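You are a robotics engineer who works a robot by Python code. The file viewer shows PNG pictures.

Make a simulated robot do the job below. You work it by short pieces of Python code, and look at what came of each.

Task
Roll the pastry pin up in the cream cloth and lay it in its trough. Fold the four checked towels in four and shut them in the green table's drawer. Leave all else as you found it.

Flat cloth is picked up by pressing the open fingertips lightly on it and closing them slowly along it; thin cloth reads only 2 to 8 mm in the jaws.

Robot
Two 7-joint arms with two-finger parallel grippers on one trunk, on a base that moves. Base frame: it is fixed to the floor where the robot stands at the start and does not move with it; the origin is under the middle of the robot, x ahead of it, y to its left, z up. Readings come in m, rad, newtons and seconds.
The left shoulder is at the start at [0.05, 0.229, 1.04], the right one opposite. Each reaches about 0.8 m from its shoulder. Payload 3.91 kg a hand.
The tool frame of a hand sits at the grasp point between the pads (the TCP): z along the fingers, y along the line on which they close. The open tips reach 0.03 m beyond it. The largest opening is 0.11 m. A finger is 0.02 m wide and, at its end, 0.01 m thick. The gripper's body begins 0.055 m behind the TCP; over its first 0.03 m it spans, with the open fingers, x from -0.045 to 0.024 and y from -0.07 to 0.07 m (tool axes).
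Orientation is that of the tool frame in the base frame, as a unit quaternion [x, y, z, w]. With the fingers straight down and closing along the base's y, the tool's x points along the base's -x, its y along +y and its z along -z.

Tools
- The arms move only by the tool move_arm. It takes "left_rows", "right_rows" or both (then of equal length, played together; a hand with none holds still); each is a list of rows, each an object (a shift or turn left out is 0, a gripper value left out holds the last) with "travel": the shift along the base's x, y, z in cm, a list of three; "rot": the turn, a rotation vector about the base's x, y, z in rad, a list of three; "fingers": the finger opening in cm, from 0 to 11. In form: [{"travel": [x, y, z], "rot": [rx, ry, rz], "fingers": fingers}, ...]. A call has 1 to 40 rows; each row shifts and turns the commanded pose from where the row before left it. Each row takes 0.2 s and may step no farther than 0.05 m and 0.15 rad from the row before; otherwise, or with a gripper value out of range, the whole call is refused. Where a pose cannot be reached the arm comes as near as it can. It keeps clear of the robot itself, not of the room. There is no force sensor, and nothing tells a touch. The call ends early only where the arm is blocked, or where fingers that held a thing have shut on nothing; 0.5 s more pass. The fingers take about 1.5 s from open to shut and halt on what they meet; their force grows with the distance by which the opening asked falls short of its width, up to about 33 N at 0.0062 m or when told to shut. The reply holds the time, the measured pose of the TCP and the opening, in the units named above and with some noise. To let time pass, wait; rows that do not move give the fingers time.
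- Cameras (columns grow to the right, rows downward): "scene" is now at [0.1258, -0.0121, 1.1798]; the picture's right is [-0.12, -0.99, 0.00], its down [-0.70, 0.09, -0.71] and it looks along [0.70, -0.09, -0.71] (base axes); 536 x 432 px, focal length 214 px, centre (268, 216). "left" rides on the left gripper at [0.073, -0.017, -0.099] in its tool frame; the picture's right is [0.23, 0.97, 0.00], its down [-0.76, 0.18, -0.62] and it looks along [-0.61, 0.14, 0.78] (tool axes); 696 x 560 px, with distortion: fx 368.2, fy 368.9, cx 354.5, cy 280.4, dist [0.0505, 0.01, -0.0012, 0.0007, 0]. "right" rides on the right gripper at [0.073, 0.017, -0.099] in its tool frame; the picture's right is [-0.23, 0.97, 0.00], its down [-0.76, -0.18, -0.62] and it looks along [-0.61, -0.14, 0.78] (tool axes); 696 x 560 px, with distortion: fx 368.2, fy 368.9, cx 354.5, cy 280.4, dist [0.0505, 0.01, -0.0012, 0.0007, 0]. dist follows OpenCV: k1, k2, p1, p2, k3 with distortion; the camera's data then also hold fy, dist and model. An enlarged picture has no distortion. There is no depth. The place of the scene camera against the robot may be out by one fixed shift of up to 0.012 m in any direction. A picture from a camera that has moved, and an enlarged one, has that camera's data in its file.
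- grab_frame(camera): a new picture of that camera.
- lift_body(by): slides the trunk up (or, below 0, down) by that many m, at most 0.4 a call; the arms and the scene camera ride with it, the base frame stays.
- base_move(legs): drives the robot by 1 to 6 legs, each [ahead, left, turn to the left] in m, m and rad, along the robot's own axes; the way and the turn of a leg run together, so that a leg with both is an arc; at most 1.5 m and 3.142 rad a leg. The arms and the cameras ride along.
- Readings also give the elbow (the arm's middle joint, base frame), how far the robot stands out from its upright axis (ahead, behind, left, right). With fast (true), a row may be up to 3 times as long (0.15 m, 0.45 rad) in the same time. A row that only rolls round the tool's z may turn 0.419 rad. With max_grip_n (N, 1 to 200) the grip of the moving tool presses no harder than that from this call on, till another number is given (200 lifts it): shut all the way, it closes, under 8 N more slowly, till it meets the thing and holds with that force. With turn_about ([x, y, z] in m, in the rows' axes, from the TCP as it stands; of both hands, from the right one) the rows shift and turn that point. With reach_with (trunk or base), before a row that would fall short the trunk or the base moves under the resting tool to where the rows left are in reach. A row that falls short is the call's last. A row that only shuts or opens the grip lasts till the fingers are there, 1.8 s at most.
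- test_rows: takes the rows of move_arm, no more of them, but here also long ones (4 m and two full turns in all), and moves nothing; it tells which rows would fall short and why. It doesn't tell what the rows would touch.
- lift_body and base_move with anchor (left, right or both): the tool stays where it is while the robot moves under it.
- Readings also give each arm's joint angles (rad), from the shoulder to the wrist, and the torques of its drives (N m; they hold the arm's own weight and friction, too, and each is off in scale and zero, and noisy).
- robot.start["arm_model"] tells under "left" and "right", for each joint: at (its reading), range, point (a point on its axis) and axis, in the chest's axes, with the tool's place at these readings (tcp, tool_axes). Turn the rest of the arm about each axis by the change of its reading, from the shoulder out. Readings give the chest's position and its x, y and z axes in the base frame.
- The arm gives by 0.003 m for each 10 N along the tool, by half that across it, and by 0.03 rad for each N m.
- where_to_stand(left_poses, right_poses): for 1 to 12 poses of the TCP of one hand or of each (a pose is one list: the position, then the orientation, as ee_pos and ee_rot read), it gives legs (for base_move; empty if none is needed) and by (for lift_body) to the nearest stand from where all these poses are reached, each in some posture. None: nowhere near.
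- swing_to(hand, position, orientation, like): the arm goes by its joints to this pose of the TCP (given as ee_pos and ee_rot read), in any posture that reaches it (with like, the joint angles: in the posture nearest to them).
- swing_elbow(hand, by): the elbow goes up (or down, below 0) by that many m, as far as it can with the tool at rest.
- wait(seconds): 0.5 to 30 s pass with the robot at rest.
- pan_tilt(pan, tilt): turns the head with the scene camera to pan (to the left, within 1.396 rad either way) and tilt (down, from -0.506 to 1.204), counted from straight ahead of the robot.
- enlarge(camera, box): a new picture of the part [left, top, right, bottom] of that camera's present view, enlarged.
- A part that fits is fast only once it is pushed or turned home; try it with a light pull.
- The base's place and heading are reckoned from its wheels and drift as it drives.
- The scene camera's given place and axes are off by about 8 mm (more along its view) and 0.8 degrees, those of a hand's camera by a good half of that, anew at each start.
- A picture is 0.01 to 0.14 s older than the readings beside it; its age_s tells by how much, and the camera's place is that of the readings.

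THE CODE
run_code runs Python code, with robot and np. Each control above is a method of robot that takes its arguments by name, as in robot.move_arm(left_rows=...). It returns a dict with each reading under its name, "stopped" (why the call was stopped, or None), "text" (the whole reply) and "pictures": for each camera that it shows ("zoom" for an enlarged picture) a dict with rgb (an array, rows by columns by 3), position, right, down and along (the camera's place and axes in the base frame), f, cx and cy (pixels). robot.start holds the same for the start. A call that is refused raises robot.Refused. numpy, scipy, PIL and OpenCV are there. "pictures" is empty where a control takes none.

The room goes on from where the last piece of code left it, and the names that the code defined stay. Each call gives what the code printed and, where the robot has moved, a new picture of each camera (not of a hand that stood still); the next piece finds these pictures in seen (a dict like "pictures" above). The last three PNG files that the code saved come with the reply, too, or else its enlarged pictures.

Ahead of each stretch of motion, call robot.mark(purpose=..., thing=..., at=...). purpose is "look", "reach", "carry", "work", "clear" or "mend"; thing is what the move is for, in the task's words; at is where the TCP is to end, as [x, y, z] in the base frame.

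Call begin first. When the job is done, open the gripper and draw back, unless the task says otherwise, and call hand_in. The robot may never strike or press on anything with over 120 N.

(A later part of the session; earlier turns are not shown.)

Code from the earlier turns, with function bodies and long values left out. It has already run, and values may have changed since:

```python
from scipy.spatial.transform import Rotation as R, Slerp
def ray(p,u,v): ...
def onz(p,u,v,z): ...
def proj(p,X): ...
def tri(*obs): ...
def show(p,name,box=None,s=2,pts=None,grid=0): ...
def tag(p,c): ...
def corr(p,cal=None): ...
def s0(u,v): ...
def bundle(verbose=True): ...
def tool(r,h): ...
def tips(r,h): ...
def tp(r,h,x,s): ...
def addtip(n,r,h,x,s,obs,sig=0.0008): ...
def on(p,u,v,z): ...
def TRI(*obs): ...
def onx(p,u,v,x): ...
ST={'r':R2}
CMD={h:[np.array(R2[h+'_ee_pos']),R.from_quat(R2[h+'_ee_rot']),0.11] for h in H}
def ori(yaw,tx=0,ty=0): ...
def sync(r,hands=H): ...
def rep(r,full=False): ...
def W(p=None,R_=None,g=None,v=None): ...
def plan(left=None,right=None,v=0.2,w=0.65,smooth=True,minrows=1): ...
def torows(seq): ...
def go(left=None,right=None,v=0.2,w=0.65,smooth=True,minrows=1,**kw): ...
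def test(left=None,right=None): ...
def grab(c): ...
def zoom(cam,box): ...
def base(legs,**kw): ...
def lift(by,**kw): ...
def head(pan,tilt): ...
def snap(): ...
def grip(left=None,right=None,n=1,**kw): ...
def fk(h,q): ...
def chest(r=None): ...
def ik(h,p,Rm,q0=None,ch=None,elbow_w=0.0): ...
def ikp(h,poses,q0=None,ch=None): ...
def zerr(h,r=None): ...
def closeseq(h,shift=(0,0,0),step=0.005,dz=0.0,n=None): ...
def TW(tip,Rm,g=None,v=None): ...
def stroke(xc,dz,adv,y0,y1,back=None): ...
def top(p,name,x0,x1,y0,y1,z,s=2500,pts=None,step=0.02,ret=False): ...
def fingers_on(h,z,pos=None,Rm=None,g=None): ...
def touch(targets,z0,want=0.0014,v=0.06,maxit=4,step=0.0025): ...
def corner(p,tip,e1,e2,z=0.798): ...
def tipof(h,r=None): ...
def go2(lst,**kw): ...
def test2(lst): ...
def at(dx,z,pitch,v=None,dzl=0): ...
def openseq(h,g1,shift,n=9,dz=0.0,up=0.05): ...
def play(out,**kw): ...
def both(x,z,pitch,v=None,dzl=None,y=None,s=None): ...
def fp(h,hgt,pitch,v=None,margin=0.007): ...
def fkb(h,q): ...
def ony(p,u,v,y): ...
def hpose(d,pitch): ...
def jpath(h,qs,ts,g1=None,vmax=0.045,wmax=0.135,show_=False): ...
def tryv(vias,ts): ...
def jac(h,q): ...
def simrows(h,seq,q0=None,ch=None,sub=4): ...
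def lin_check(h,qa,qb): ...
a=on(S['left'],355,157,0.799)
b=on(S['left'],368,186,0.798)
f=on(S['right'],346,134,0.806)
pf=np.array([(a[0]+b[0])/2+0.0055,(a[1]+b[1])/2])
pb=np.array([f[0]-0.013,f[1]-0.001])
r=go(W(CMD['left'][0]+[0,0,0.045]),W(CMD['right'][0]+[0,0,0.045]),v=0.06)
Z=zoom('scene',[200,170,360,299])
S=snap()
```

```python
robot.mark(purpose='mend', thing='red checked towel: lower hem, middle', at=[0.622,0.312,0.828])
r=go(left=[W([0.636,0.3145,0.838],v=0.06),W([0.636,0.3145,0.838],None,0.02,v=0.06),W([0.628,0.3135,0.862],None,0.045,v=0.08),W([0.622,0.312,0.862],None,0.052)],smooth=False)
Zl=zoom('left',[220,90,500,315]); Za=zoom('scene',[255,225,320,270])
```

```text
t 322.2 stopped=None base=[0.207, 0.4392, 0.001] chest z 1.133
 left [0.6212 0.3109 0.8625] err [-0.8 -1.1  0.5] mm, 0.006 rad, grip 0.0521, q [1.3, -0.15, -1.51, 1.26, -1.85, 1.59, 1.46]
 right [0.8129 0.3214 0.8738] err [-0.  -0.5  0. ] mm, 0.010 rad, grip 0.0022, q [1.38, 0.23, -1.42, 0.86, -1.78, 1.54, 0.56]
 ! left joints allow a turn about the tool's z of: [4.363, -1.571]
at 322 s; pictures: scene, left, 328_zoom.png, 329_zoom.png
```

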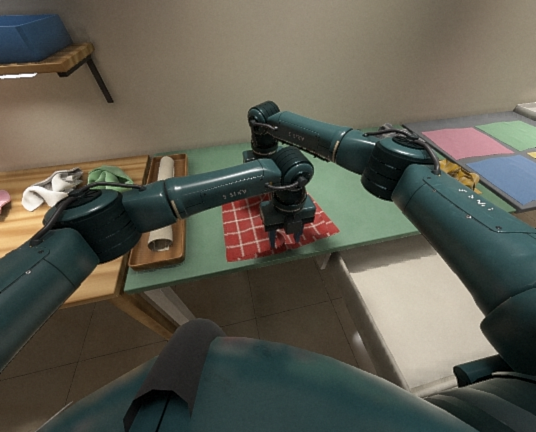

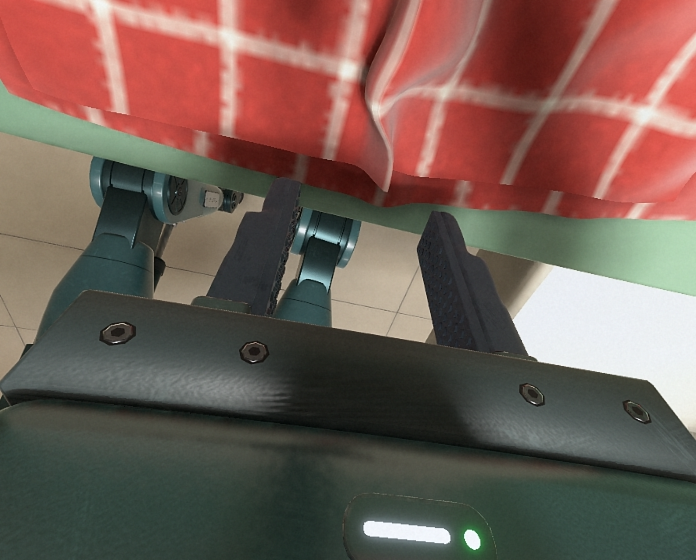

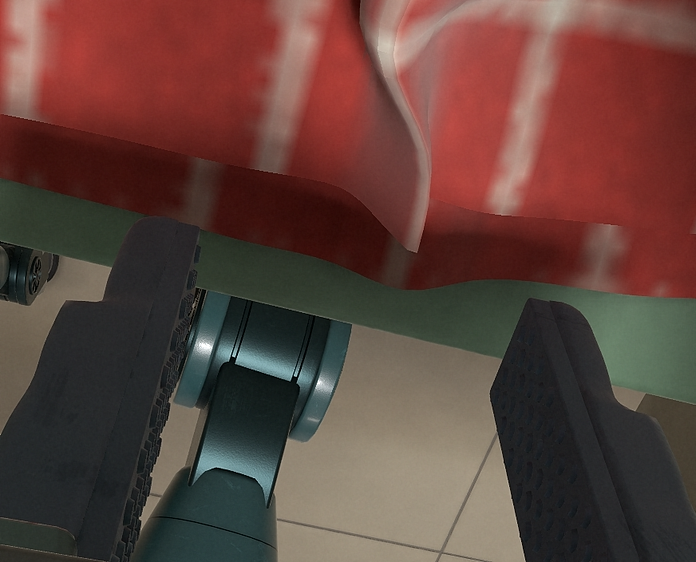

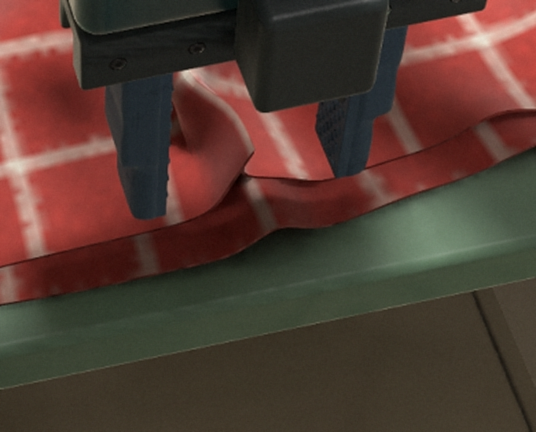

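```python
import inspect
S=grab('scene'); L=grab('left'); Rr=grab('right')
from PIL import Image
Image.fromarray(S['rgb']).resize((1072,864)).save('s.png'); Image.fromarray(L['rgb']).save('l.png'); Image.fromarray(Rr['rgb']).save('r.png')
print(CMD['left'][0],CMD['right'][0])
```

```text
[0.622 0.312 0.862] [0.8129339  0.32188176 0.8738    ]
at 322 s; pictures: s.png, l.png, r.png
```

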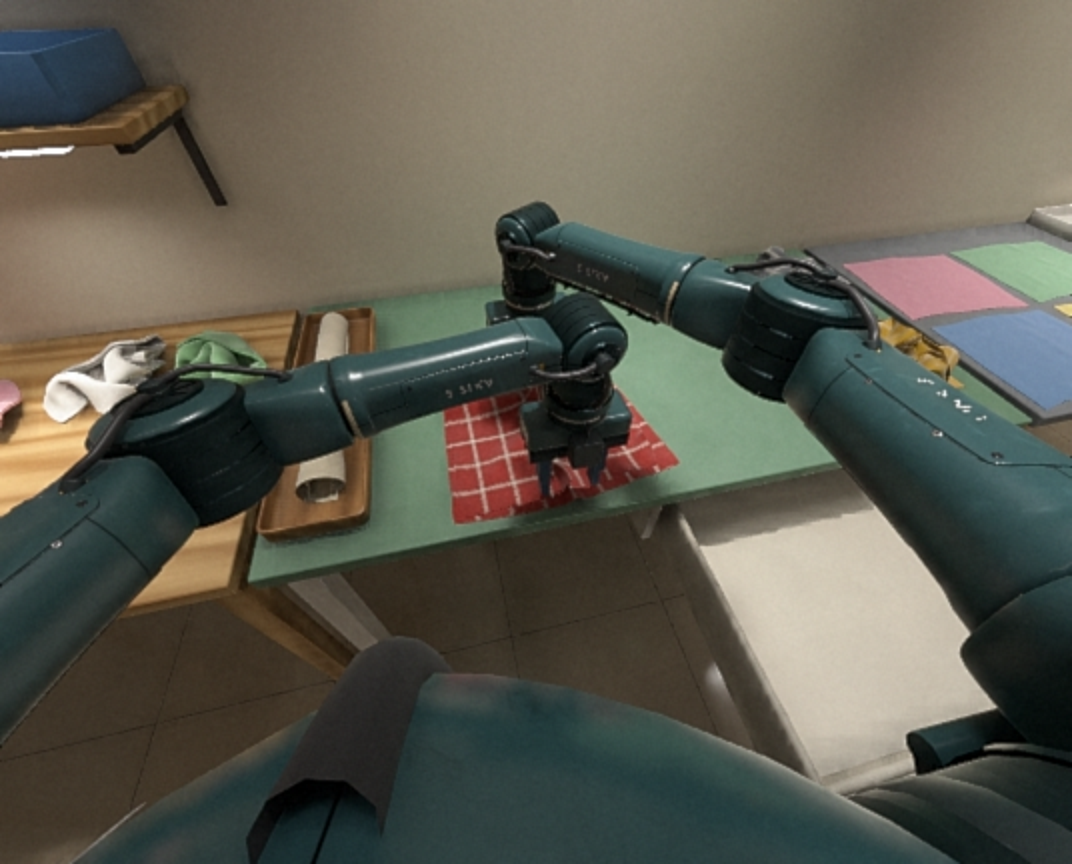

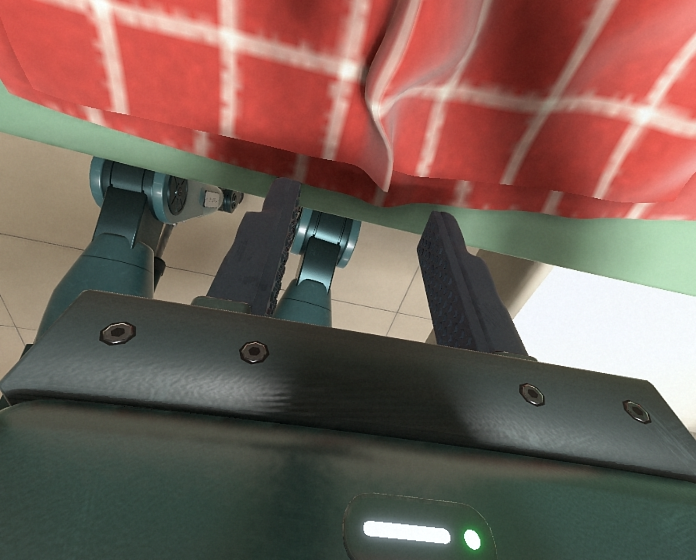

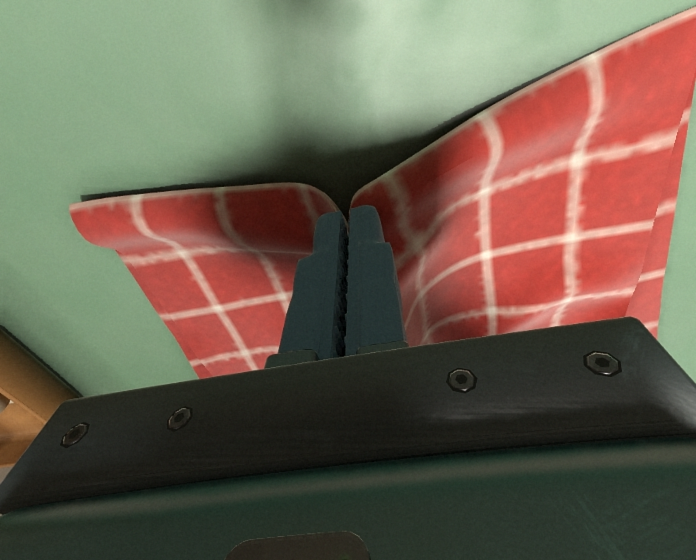

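```python
Zl=zoom('left',[230,90,530,330])
top(L,'t.png',0.58,0.70,0.24,0.40,0.798,s=6000,step=0.01)
show(Zl,'z.png',s=1.4,grid=50)
print(ST['r']['left_ee_pos'],ST['r']['left_ee_rot'])
print(ST['r'].keys())
```

```text
[0.6212, 0.3109, 0.8625] [1.0, 0.031, -0.003, -0.001]
dict_keys(['stopped', 'text', 't', 'left_ee_pos', 'left_ee_rot', 'left_grip_width', 'left_joint angles', 'left_joint torques', 'left_elbow', 'right_ee_pos', 'right_ee_rot', 'right_grip_width', 'right_joint angles', 'right_joint torques', 'right_elbow', "left joints allow a turn about the tool's z of", 'trunk travel left (down, up)', 'robot x, y, heading', 'stands out', 'chest position', 'chest axes', 'head pan, tilt', 'pictures'])
at 322 s; pictures: t.png, z.png
```

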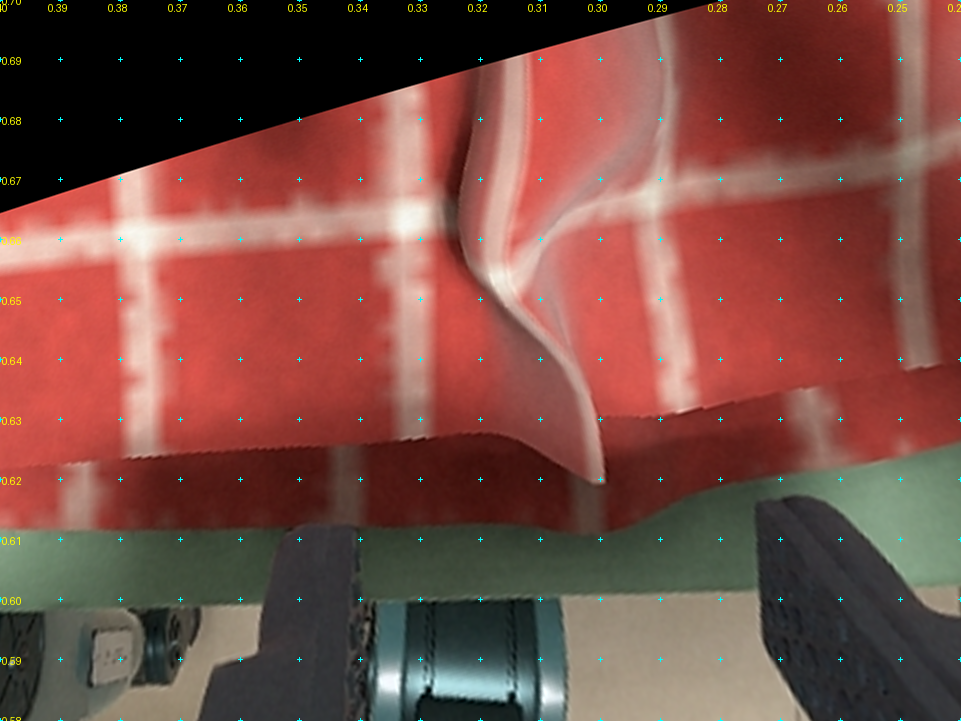

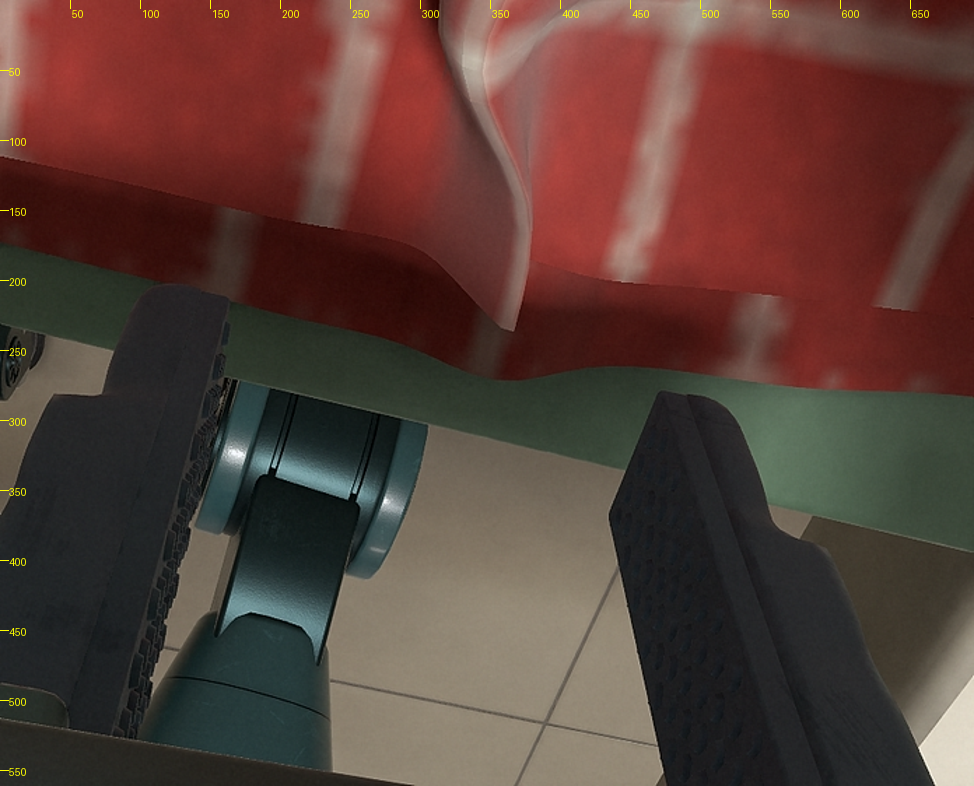

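```python
robot.mark(purpose='reach',thing='red checked towel, middle of the open edge',at=[0.6195,0.305,0.8265])
go(left=[W([0.6195,0.305,0.84],ori(5.5),0.056),W([0.6195,0.305,0.8262],v=0.05)],v=0.1)
print(zerr('left'))
Z1=zoom('left',[230,120,530,360]); show(Z1,'z.png',s=1.3)
```

```text
t 323.5 stopped=None base=[0.207, 0.4392, 0.001] chest z 1.133
 left [0.6182 0.3035 0.8285] err [-1.3 -1.5  2.3] mm, 0.005 rad, grip 0.0551, q [1.25, -0.18, -1.55, 1.2, -1.9, 1.53, 1.48]
 right [0.8127 0.3215 0.8742] err [-0.2 -0.4  0.4] mm, 0.010 rad, grip 0.0022, q [1.38, 0.23, -1.42, 0.86, -1.78, 1.54, 0.56]
 ! left joints allow a turn about the tool's z of: [4.363, -1.571]
0.0022999999999999687
at 323 s; pictures: scene, left, z.png
```

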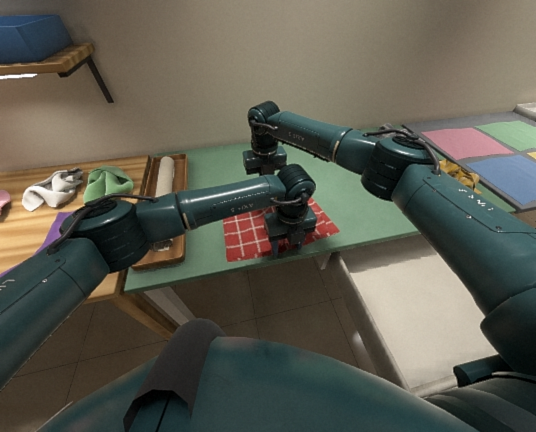

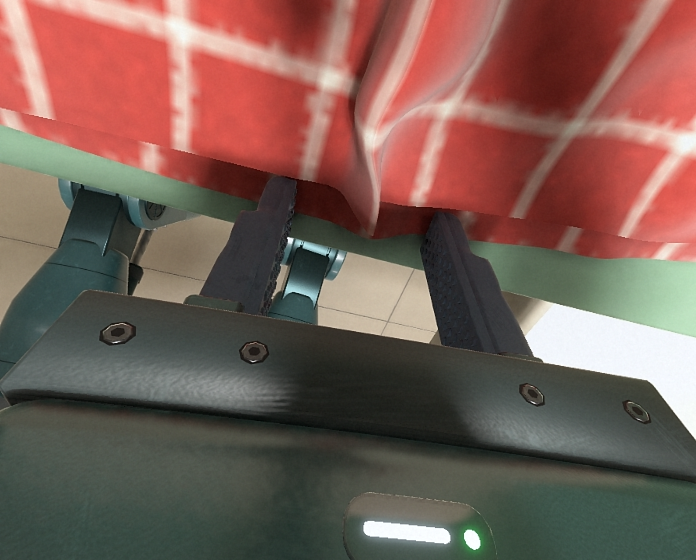

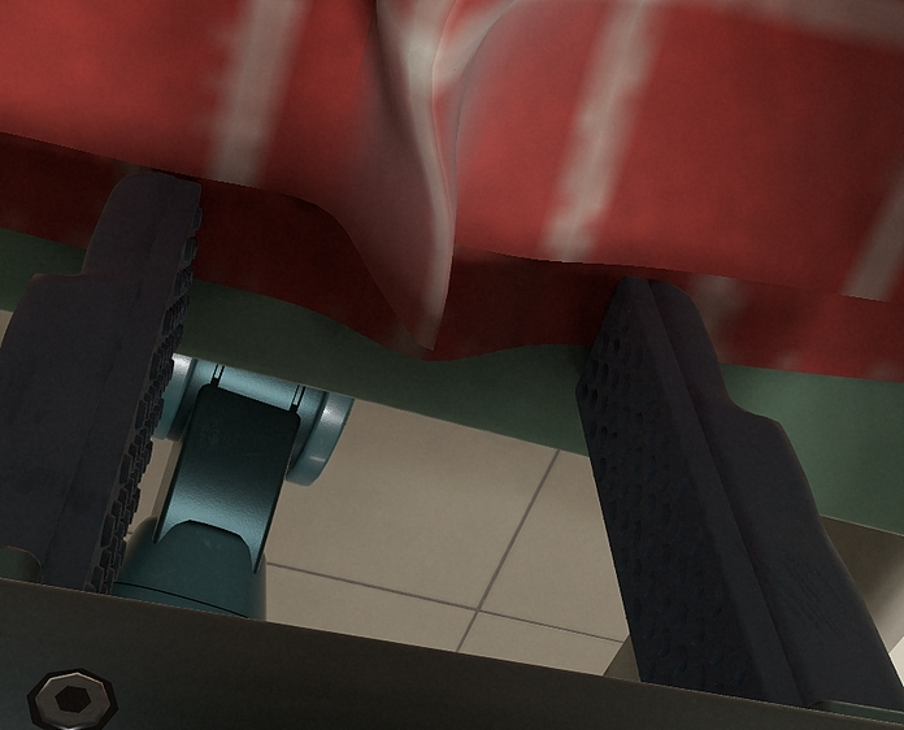

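```python
play({'left':closeseq('left',dz=-0.0005)})
print(ST['r']['left_grip_width'])
robot.mark(purpose='work',thing='red checked towel, second fold',at=[0.6195,0.308,0.872])
if ST['r']['left_grip_width']>0.001:
    go(left=W([0.6195,0.308,0.872]),v=0.08)
Z1=zoom('left',[180,60,560,360]); show(Z1,'z.png',s=1.3)
Z2=zoom('scene',[200,170,360,290]); show(Z2,'z2.png',s=1.6)
```

```text
t 332.4 stopped=None base=[0.207, 0.4392, 0.001] chest z 1.133
 left [0.6182 0.3024 0.8282] err [-1.3 -2.6  2.5] mm, 0.003 rad, grip 0.0030, q [1.25, -0.18, -1.55, 1.2, -1.9, 1.52, 1.48]
 right [0.8127 0.3214 0.874 ] err [-0.2 -0.5  0.2] mm, 0.010 rad, grip 0.0022, q [1.38, 0.23, -1.42, 0.86, -1.78, 1.54, 0.56]
 ! left joints allow a turn about the tool's z of: [4.363, -1.571]
0.003
t 333.7 stopped=None base=[0.207, 0.4392, 0.001] chest z 1.133
 left [0.619  0.3075 0.8725] err [-0.5 -0.5  0.5] mm, 0.007 rad, grip 0.0030, q [1.32, -0.16, -1.5, 1.26, -1.84, 1.61, 1.51]
 right [0.813  0.3214 0.8739] err [ 0.1 -0.5  0.1] mm, 0.010 rad, grip 0.0022, q [1.38, 0.23, -1.42, 0.86, -1.78, 1.54, 0.56]
 ! left joints allow a turn about the tool's z of: [4.538, -1.571]
at 334 s; pictures: scene, left, z.png, z2.png
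```

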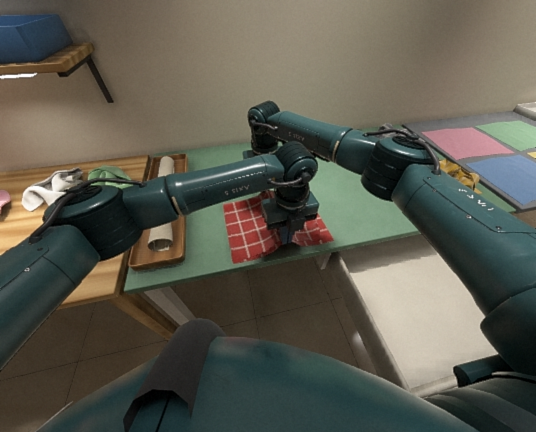

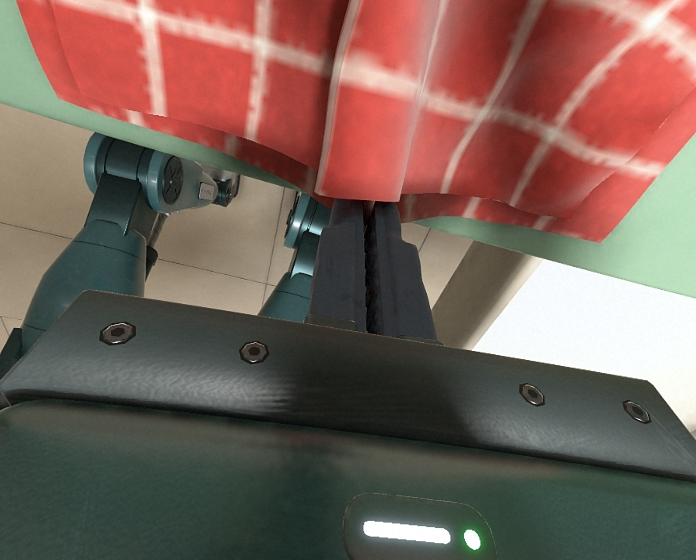

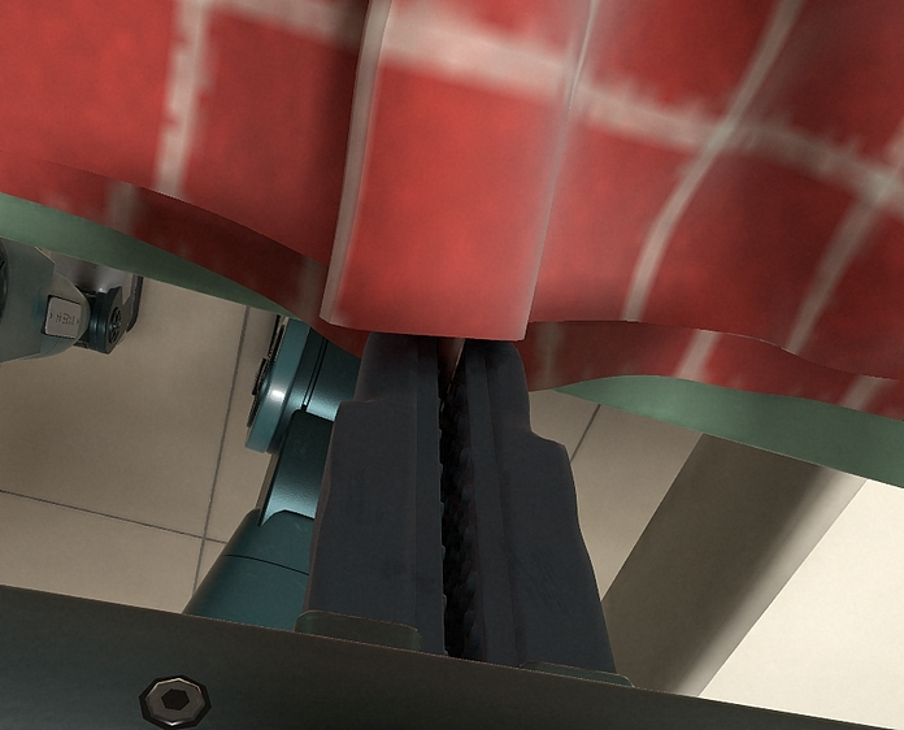

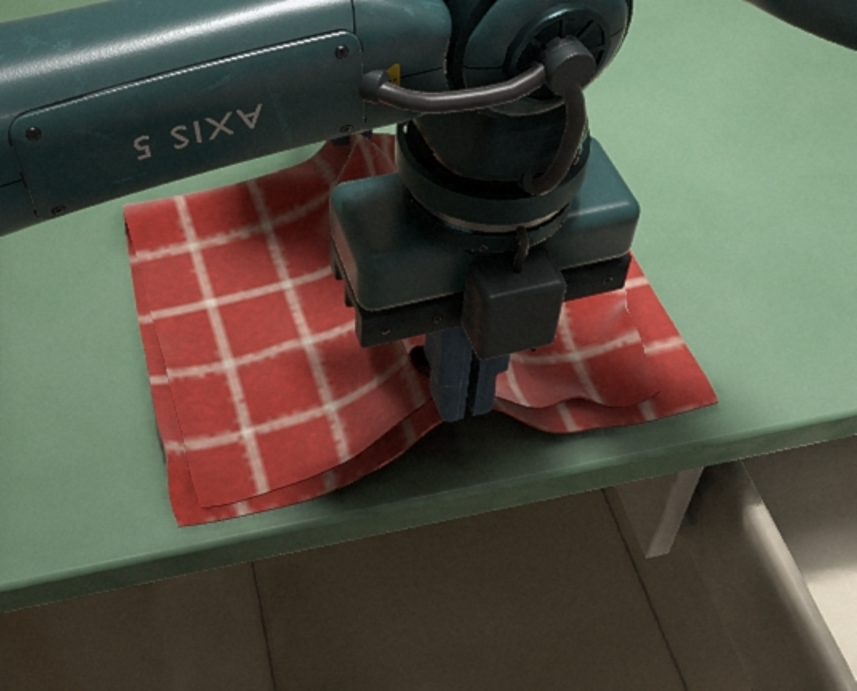

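```python
def pair(c,ang,z,sep,tilt=0,v=None,yl=2.0,yr=0.0,g=None):
    """tips of both hands about centre c; ang = heading from left hand to right hand (deg); tilt: fingers tipped toward +x"""
    d=np.array([np.cos(np.radians(ang)),np.sin(np.radians(ang)),0]); c=np.array([c[0],c[1],z])
    return TW(c-d*sep/2,ori(ang+yl,tilt),g,v),TW(c+d*sep/2,ori(ang+yr,tilt),g,v)
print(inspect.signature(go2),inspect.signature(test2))
d=CMD['right'][0]-CMD['left'][0]; print(np.linalg.norm(d),np.degrees(np.arctan2(d[1],d[0])))
lst=[pair((0.716,0.315),4,0.92,0.196),pair((0.716,0.315),4,1.0,0.197)]+[pair((0.716+0.02*f,0.315+0.085*f),4-94*f,1.0,0.197) for f in (0.25,0.5,0.75,1)]
test2(lst)
print(ST['r']['stands out'],ST['r']['trunk travel left (down, up)'],ST['r']['chest position'])
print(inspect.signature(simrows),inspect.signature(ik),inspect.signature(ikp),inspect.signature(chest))
```

```text
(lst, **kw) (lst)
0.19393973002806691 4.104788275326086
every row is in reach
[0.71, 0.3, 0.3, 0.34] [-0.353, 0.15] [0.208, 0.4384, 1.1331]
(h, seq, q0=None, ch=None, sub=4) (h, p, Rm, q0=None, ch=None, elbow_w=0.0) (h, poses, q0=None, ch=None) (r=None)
at 334 s; pictures: scene
```

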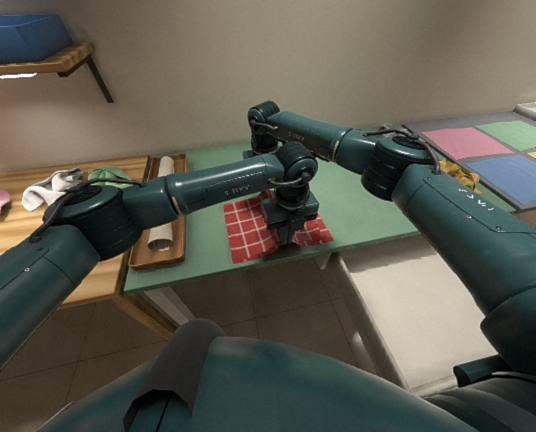

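```python
robot.mark(purpose='work',thing='red checked towel, second fold',at=[0.716,0.315,1.02])
go2([pair((0.716,0.315),4,0.92,0.197,v=0.1),pair((0.716,0.315),4,0.99,0.199,v=0.1)])
Z2=zoom('scene',[190,130,370,290]); show(Z2,'z2.png',s=1.6)
```

```text
t 336.3 stopped=None base=[0.207, 0.4392, 0.001] chest z 1.134
 left [0.6159 0.3071 1.0204] err [-0.8 -1.   0.4] mm, 0.003 rad, grip 0.0030, q [1.67, -0.16, -1.43, 1.27, -1.51, 1.72, 1.55]
 right [0.8154 0.3214 1.0204] err [ 0.1 -0.5  0.4] mm, 0.010 rad, grip 0.0022, q [1.61, 0.2, -1.34, 0.83, -1.7, 1.78, 0.56]
 ! left joints allow a turn about the tool's z of: [0.698, -1.396] | right joints allow a turn about the tool's z of: [2.443, -3.491]
at 337 s; pictures: scene, right, left, z2.png
```

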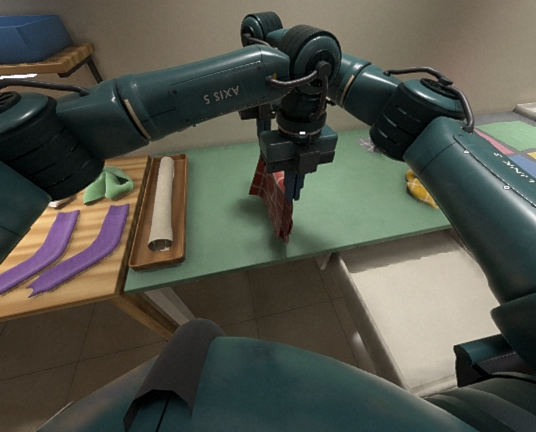

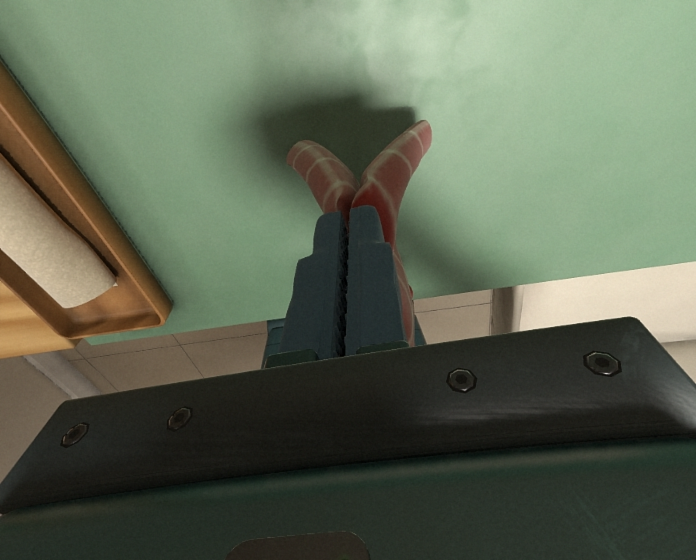

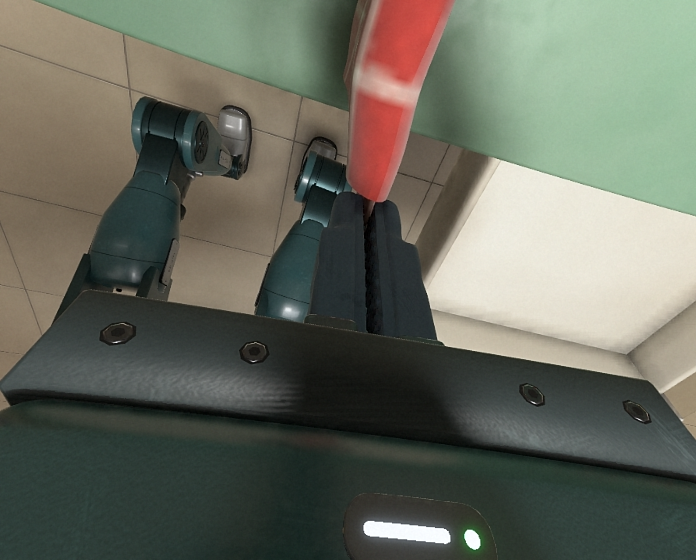

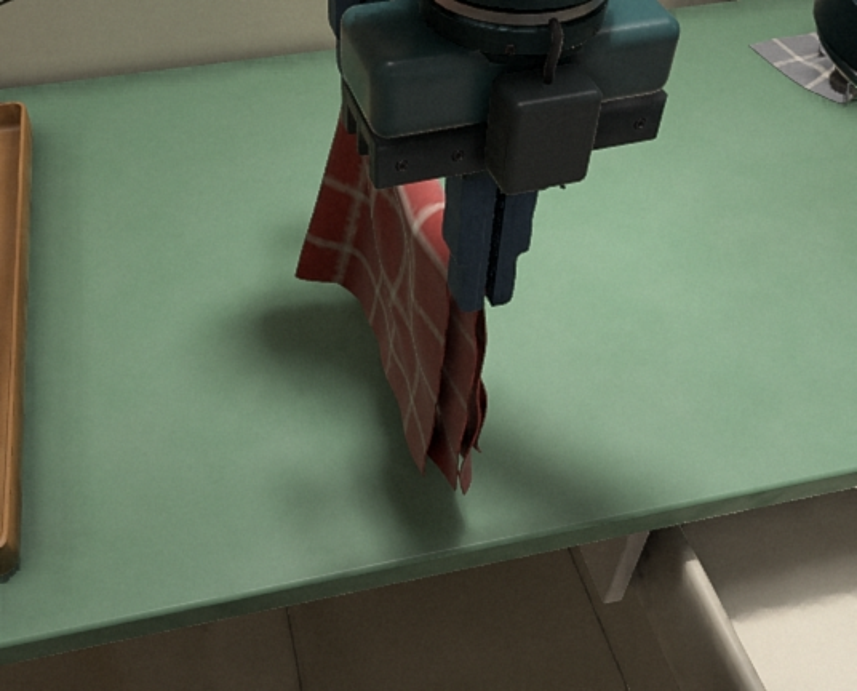

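```python
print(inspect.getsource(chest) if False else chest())
help(ikp) if ikp.__doc__ else None
c0=chest()
def mkch(bx,by,cz,hd=0):
    return (np.array([bx,by,cz]),R.from_rotvec([0,0,hd]).as_matrix())
print(type(c0),[np.shape(a) for a in c0])
print(robot.start['arm_model']['right'])
```

```text
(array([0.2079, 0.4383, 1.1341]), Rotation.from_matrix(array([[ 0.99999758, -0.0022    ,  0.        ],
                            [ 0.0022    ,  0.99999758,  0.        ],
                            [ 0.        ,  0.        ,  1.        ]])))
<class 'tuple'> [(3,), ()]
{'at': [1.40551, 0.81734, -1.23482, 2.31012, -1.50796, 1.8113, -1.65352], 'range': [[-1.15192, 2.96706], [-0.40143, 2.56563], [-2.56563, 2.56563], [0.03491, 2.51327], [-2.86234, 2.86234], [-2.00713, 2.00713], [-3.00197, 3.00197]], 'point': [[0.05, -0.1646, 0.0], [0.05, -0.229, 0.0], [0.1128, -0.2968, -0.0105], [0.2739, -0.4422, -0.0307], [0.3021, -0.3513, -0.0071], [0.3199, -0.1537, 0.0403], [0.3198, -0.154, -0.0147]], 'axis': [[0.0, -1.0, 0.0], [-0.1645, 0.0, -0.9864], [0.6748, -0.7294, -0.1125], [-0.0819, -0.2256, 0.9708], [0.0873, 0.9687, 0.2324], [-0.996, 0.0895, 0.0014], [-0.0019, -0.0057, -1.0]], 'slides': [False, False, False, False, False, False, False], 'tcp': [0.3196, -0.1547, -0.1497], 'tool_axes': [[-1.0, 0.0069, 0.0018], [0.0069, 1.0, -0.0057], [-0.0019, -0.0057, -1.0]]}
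at 337 s; pictures: none, as the robot has not moved
```

```python
def mkch(bx,by,cz,hd=0): return (np.array([bx,by,cz]),R.from_rotvec([0,0,hd]))
r=ik('left',CMD['left'][0],CMD['left'][1]); print(r)
def chk(h,wps,q0,ch,n=6,start=None,pr=True):
    q=np.array(q0); out=[]; prev=start
    for w in wps:
        if prev is None: steps=[(w['p'],w['R'])]
        else:
            sl=Slerp([0,1],R.concatenate([prev['R'],w['R']])); steps=[(prev['p']+(w['p']-prev['p'])*f,sl(f)) for f in np.linspace(0,1,n+1)[1:]]
        for p,Rm in steps:
            r=ik(h,p,Rm,q,ch); q=np.array(r[0])
        if pr: print(' ',h,w['p'].round(3),np.round(q,2),[np.round(x,3) for x in r[1:]])
        prev=w
    return q
lst=[pair((0.716+0.02*f,0.315+0.085*f),4-94*f,1.0,0.198) for f in (0,0.25,0.5,0.75,1)]
qs={}
for i,h in enumerate(('left','right')):
    qs[h]=chk(h,[l[i] for l in lst],ST['r'][h+'_joint angles'],chest())
for cz in (1.134,1.0):
    print('cz',cz)
    ch=mkch(0.03,-0.03,cz)
    lay=[pair((0.559,-0.07),-90,1.0+cz-1.134,0.198),pair((0.575,-0.07),-90,0.81,0.198,tilt=10),pair((0.52,-0.07),-90,0.72,0.198,tilt=20),pair((0.42,-0.07),-90,0.65,0.198,tilt=25)]
    for i,h in enumerate(('left','right')): chk(h,[l[i] for l in lay],qs[h],ch)
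```

```text
(array([ 1.6662919 , -0.15785907, -1.43282915,  1.27654044, -1.51563265,
        1.71537478,  1.54741341]), 7.486999945310518e-09, 5.008202849066833e-08, array([0.55899777, 0.59979057, 1.16566908]))
  left [0.617 0.308 1.03 ] [ 1.68 -0.16 -1.42  1.27 -1.5   1.73  1.54] [np.float64(0.0), np.float64(0.0), array([0.558, 0.599, 1.171])]
  left [0.628 0.369 1.03 ] [ 1.66  0.03 -1.4   1.45 -1.5   1.75  1.12] [np.float64(0.0), np.float64(0.0), array([0.566, 0.659, 1.165])]
  left [0.654 0.425 1.03 ] [ 1.64  0.19 -1.39  1.51 -1.51  1.77  0.62] [np.float64(0.0), np.float64(0.0), array([0.565, 0.706, 1.16 ])]
  left [0.692 0.47  1.03 ] [ 1.64  0.27 -1.39  1.44 -1.53  1.78  0.05] [np.float64(0.0), np.float64(0.0), array([0.56 , 0.733, 1.158])]
  left [0.736 0.499 1.03 ] [ 1.64  0.28 -1.4   1.27 -1.56  1.78 -0.54] [np.float64(0.0), np.float64(0.0), array([0.56 , 0.735, 1.159])]
  right [0.815 0.322 1.03 ] [ 1.63  0.2  -1.34  0.83 -1.7   1.79  0.55] [np.float64(0.0), np.float64(0.0), array([0.565, 0.167, 1.157])]
  right [0.814 0.303 1.03 ] [ 1.62  0.25 -1.32  0.87 -1.7   1.8   0.95] [np.float64(0.0), np.float64(0.0), array([0.563, 0.152, 1.154])]
  right [0.798 0.29  1.03 ] [ 1.6   0.34 -1.3   1.01 -1.7   1.82  1.42] [np.float64(0.0), np.float64(0.0), array([0.557, 0.126, 1.148])]
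  right [0.77  0.288 1.03 ] [ 1.57  0.42 -1.27  1.21 -1.68  1.85  1.93] [np.float64(0.0), np.float64(0.0), array([0.549, 0.101, 1.14 ])]
  right [0.736 0.301 1.03 ] [ 1.54  0.47 -1.24  1.39 -1.66  1.87  2.48] [np.float64(0.0), np.float64(0.0), array([0.544, 0.087, 1.132])]
cz 1.134
  left [0.559 0.029 1.03 ] [ 1.64  0.28 -1.4   1.27 -1.56  1.78 -0.54] [np.float64(0.0), np.float64(0.0), array([0.383, 0.265, 1.159])]
  left [0.57  0.029 0.84 ] [ 1.35  0.32 -1.58  1.36 -1.92  1.36 -0.46] [np.float64(0.0), np.float64(0.0), array([0.373, 0.278, 1.068])]
  left [0.51  0.029 0.748] [ 1.18  0.39 -1.73  1.61 -2.32  1.21 -0.12] [np.float64(0.0), np.float64(0.0), array([0.35 , 0.299, 1.018])]
  left [0.407 0.029 0.677] [ 0.97  0.42 -1.87  1.79 -2.73  1.26  0.2 ] [np.float64(0.0), np.float64(0.0), array([0.317, 0.307, 0.964])]
  right [ 0.559 -0.169  1.03 ] [ 1.54  0.47 -1.25  1.39 -1.66  1.87  2.47] [np.float64(0.0), np.float64(0.0), array([ 0.365, -0.382,  1.132])]
  right [ 0.57  -0.169  0.84 ] [ 1.23  0.53 -1.4   1.48 -2.    1.43  2.51] [np.float64(0.0), np.float64(0.0), array([ 0.343, -0.398,  1.044])]
  right [ 0.51  -0.169  0.748] [ 1.02  0.63 -1.52  1.72 -2.39  1.23  2.79] [np.float64(0.0), np.float64(0.0), array([ 0.304, -0.425,  0.997])]
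  right [ 0.407 -0.169  0.677] [ 0.66  0.69 -1.48  1.89 -2.81  1.23  2.95] [np.float64(0.002), np.float64(0.03), array([ 0.235, -0.442,  0.937])]
cz 1.0
  left [0.559 0.029 0.896] [ 1.64  0.28 -1.4   1.27 -1.56  1.78 -0.54] [np.float64(0.0), np.float64(0.0), array([0.383, 0.265, 1.025])]
  left [0.57  0.029 0.84 ] [ 1.56  0.34 -1.47  1.42 -1.75  1.58 -0.46] [np.float64(0.0), np.float64(0.0), array([0.379, 0.283, 0.998])]
  left [0.51  0.029 0.748] [ 1.4   0.46 -1.61  1.81 -2.09  1.43 -0.14] [np.float64(0.0), np.float64(0.0), array([0.363, 0.317, 0.951])]
  left [0.407 0.029 0.677] [ 1.23  0.48 -1.78  2.11 -2.46  1.49  0.21] [np.float64(0.0), np.float64(0.0), array([0.346, 0.325, 0.901])]
  right [ 0.559 -0.169  0.896] [ 1.54  0.47 -1.25  1.39 -1.66  1.87  2.47] [np.float64(0.0), np.float64(0.0), array([ 0.365, -0.382,  0.998])]
  right [ 0.57  -0.169  0.84 ] [ 1.44  0.54 -1.3   1.54 -1.84  1.67  2.52] [np.float64(0.0), np.float64(0.0), array([ 0.355, -0.401,  0.969])]
  right [ 0.51  -0.169  0.748] [ 1.24  0.69 -1.41  1.92 -2.16  1.48  2.78] [np.float64(0.0), np.float64(0.0), array([ 0.318, -0.442,  0.92 ])]
  right [ 0.407 -0.169  0.677] [ 0.83  0.77 -1.36  2.24 -2.61  1.55  2.95] [np.float64(0.0), np.float64(0.0), array([ 0.256, -0.461,  0.844])]
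at 337 s; pictures: none, as the robot has not moved
```

```python
lst=[pair((0.716,0.315),4-94*f,1.0,0.198) for f in (0.25,0.5,0.75,1)]
for i,h in enumerate(('left','right')):
    qs[h]=chk(h,[l[i] for l in lst],ST['r'][h+'_joint angles'],chest(),pr=False)
ch=mkch(0.03,0.055,1.06)
lay=[pair((0.54,-0.07),-90,0.93,0.198),pair((0.575,-0.07),-90,0.81,0.198,tilt=10),pair((0.52,-0.07),-90,0.72,0.198,tilt=20),pair((0.42,-0.07),-90,0.65,0.198,tilt=25)]
for i,h in enumerate(('left','right')): chk(h,[l[i] for l in lay],qs[h],ch)
test2(lst)
robot.mark(purpose='carry',thing='red checked towel to the drawer',at=[0.54,-0.07,1.03])
go2(lst,w=0.6)
Z2=zoom('scene',[190,130,370,290]); show(Z2,'z2.png',s=1.6)
```

```text
left [0.54  0.029 0.96 ] [ 1.66  0.06 -1.41  1.15 -1.56  1.76 -0.43] [np.float64(0.0), np.float64(0.0), array([0.389, 0.283, 1.092])]
  left [0.57  0.029 0.84 ] [ 1.49  0.09 -1.56  1.21 -1.81  1.47 -0.4 ] [np.float64(0.0), np.float64(0.0), array([0.39 , 0.291, 1.035])]
  left [0.51  0.029 0.748] [ 1.35  0.17 -1.73  1.55 -2.15  1.34 -0.04] [np.float64(0.0), np.float64(0.0), array([0.381, 0.316, 0.989])]
  left [0.407 0.029 0.677] [ 1.19  0.16 -1.9   1.79 -2.48  1.41  0.32] [np.float64(0.0), np.float64(0.0), array([0.364, 0.314, 0.938])]
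  right [ 0.54  -0.169  0.96 ] [ 1.53  0.71 -1.22  1.52 -1.62  1.89  2.38] [np.float64(0.0), np.float64(0.0), array([ 0.328, -0.361,  1.057])]
  right [ 0.57  -0.169  0.84 ] [ 1.32  0.75 -1.31  1.58 -1.88  1.53  2.37] [np.float64(0.0), np.float64(0.0), array([ 0.314, -0.37 ,  1.005])]
  right [ 0.51  -0.169  0.748] [ 1.09  0.91 -1.41  1.9  -2.22  1.27  2.62] [np.float64(0.0), np.float64(0.0), array([ 0.264, -0.406,  0.967])]
  right [ 0.407 -0.169  0.677] [ 0.82  1.03 -1.52  2.15 -2.67  1.17  2.92] [np.float64(0.0), np.float64(0.0), array([ 0.21 , -0.43 ,  0.941])]
every row is in reach
t 341.2 stopped=None base=[0.207, 0.4392, 0.001] chest z 1.132
 left [0.7141 0.4122 1.03  ] err [-1.9 -1.8  0. ] mm, 0.006 rad, grip 0.0027, q [1.66, 0.06, -1.41, 1.17, -1.56, 1.77, -0.42]
 right [0.7161 0.2151 1.0298] err [ 0.1 -0.9 -0.2] mm, 0.008 rad, grip 0.0022, q [1.59, 0.73, -1.32, 1.54, -1.56, 1.83, 2.39]
 ! left joints allow a turn about the tool's z of: [2.443, -3.316] | right joints allow a turn about the tool's z of: [0.524, -5.236]
at 342 s; pictures: scene, right, left, z2.png
```

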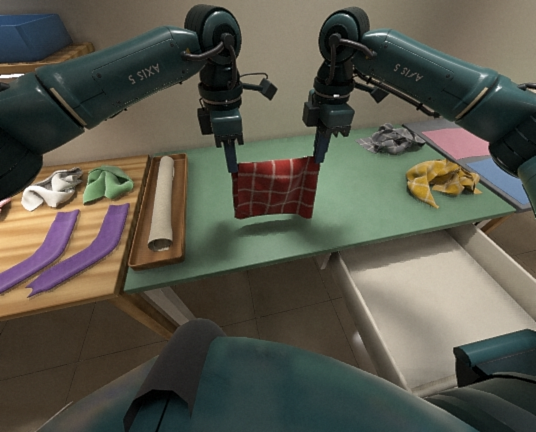

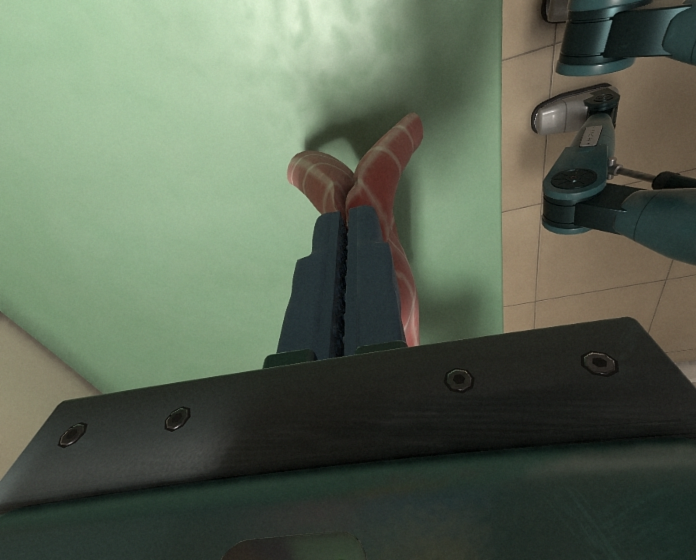

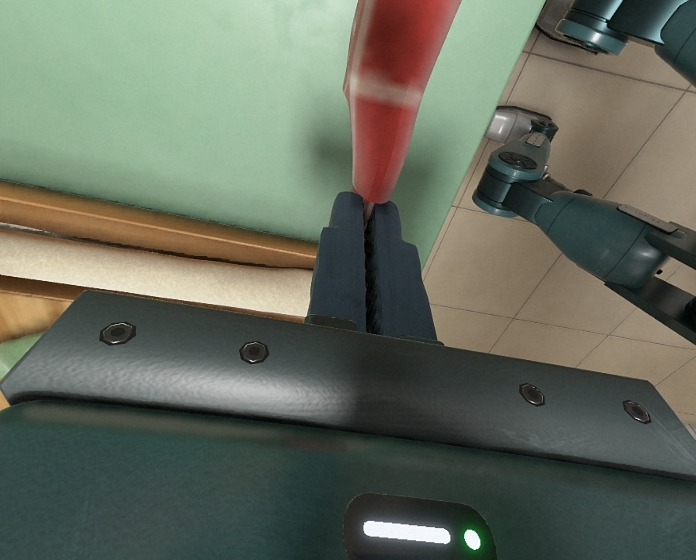

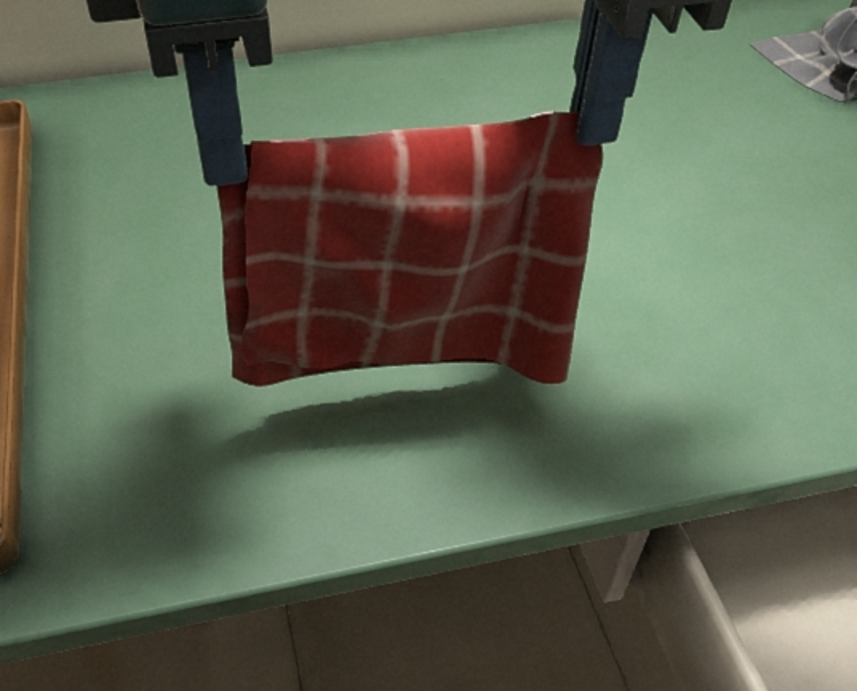

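```python
Sd1=grab('scene')
base([[-0.177,-0.04,0],[0,-0.344,0]])
Sd2=grab('scene'); show(Sd1,'a.png',box=[300,180,536,432],s=4,grid=20); show(Sd2,'b.png',box=[130,130,430,432],s=3.3,grid=20)
```

```text
t 346.6 stopped=None base=[0.0346, 0.0548, 0.006] chest z 1.132
 left [0.5413 0.0339 1.0299] err [0. 0. 0.] mm, 0.000 rad, grip 0.0027, q [1.66, 0.06, -1.41, 1.17, -1.56, 1.76, -0.42]
 right [ 0.5436 -0.1624  1.0301] err [0. 0. 0.] mm, 0.000 rad, grip 0.0022, q [1.59, 0.73, -1.32, 1.54, -1.56, 1.83, 2.39]
at 347 s; pictures: scene, right, left, a.png, b.png
```

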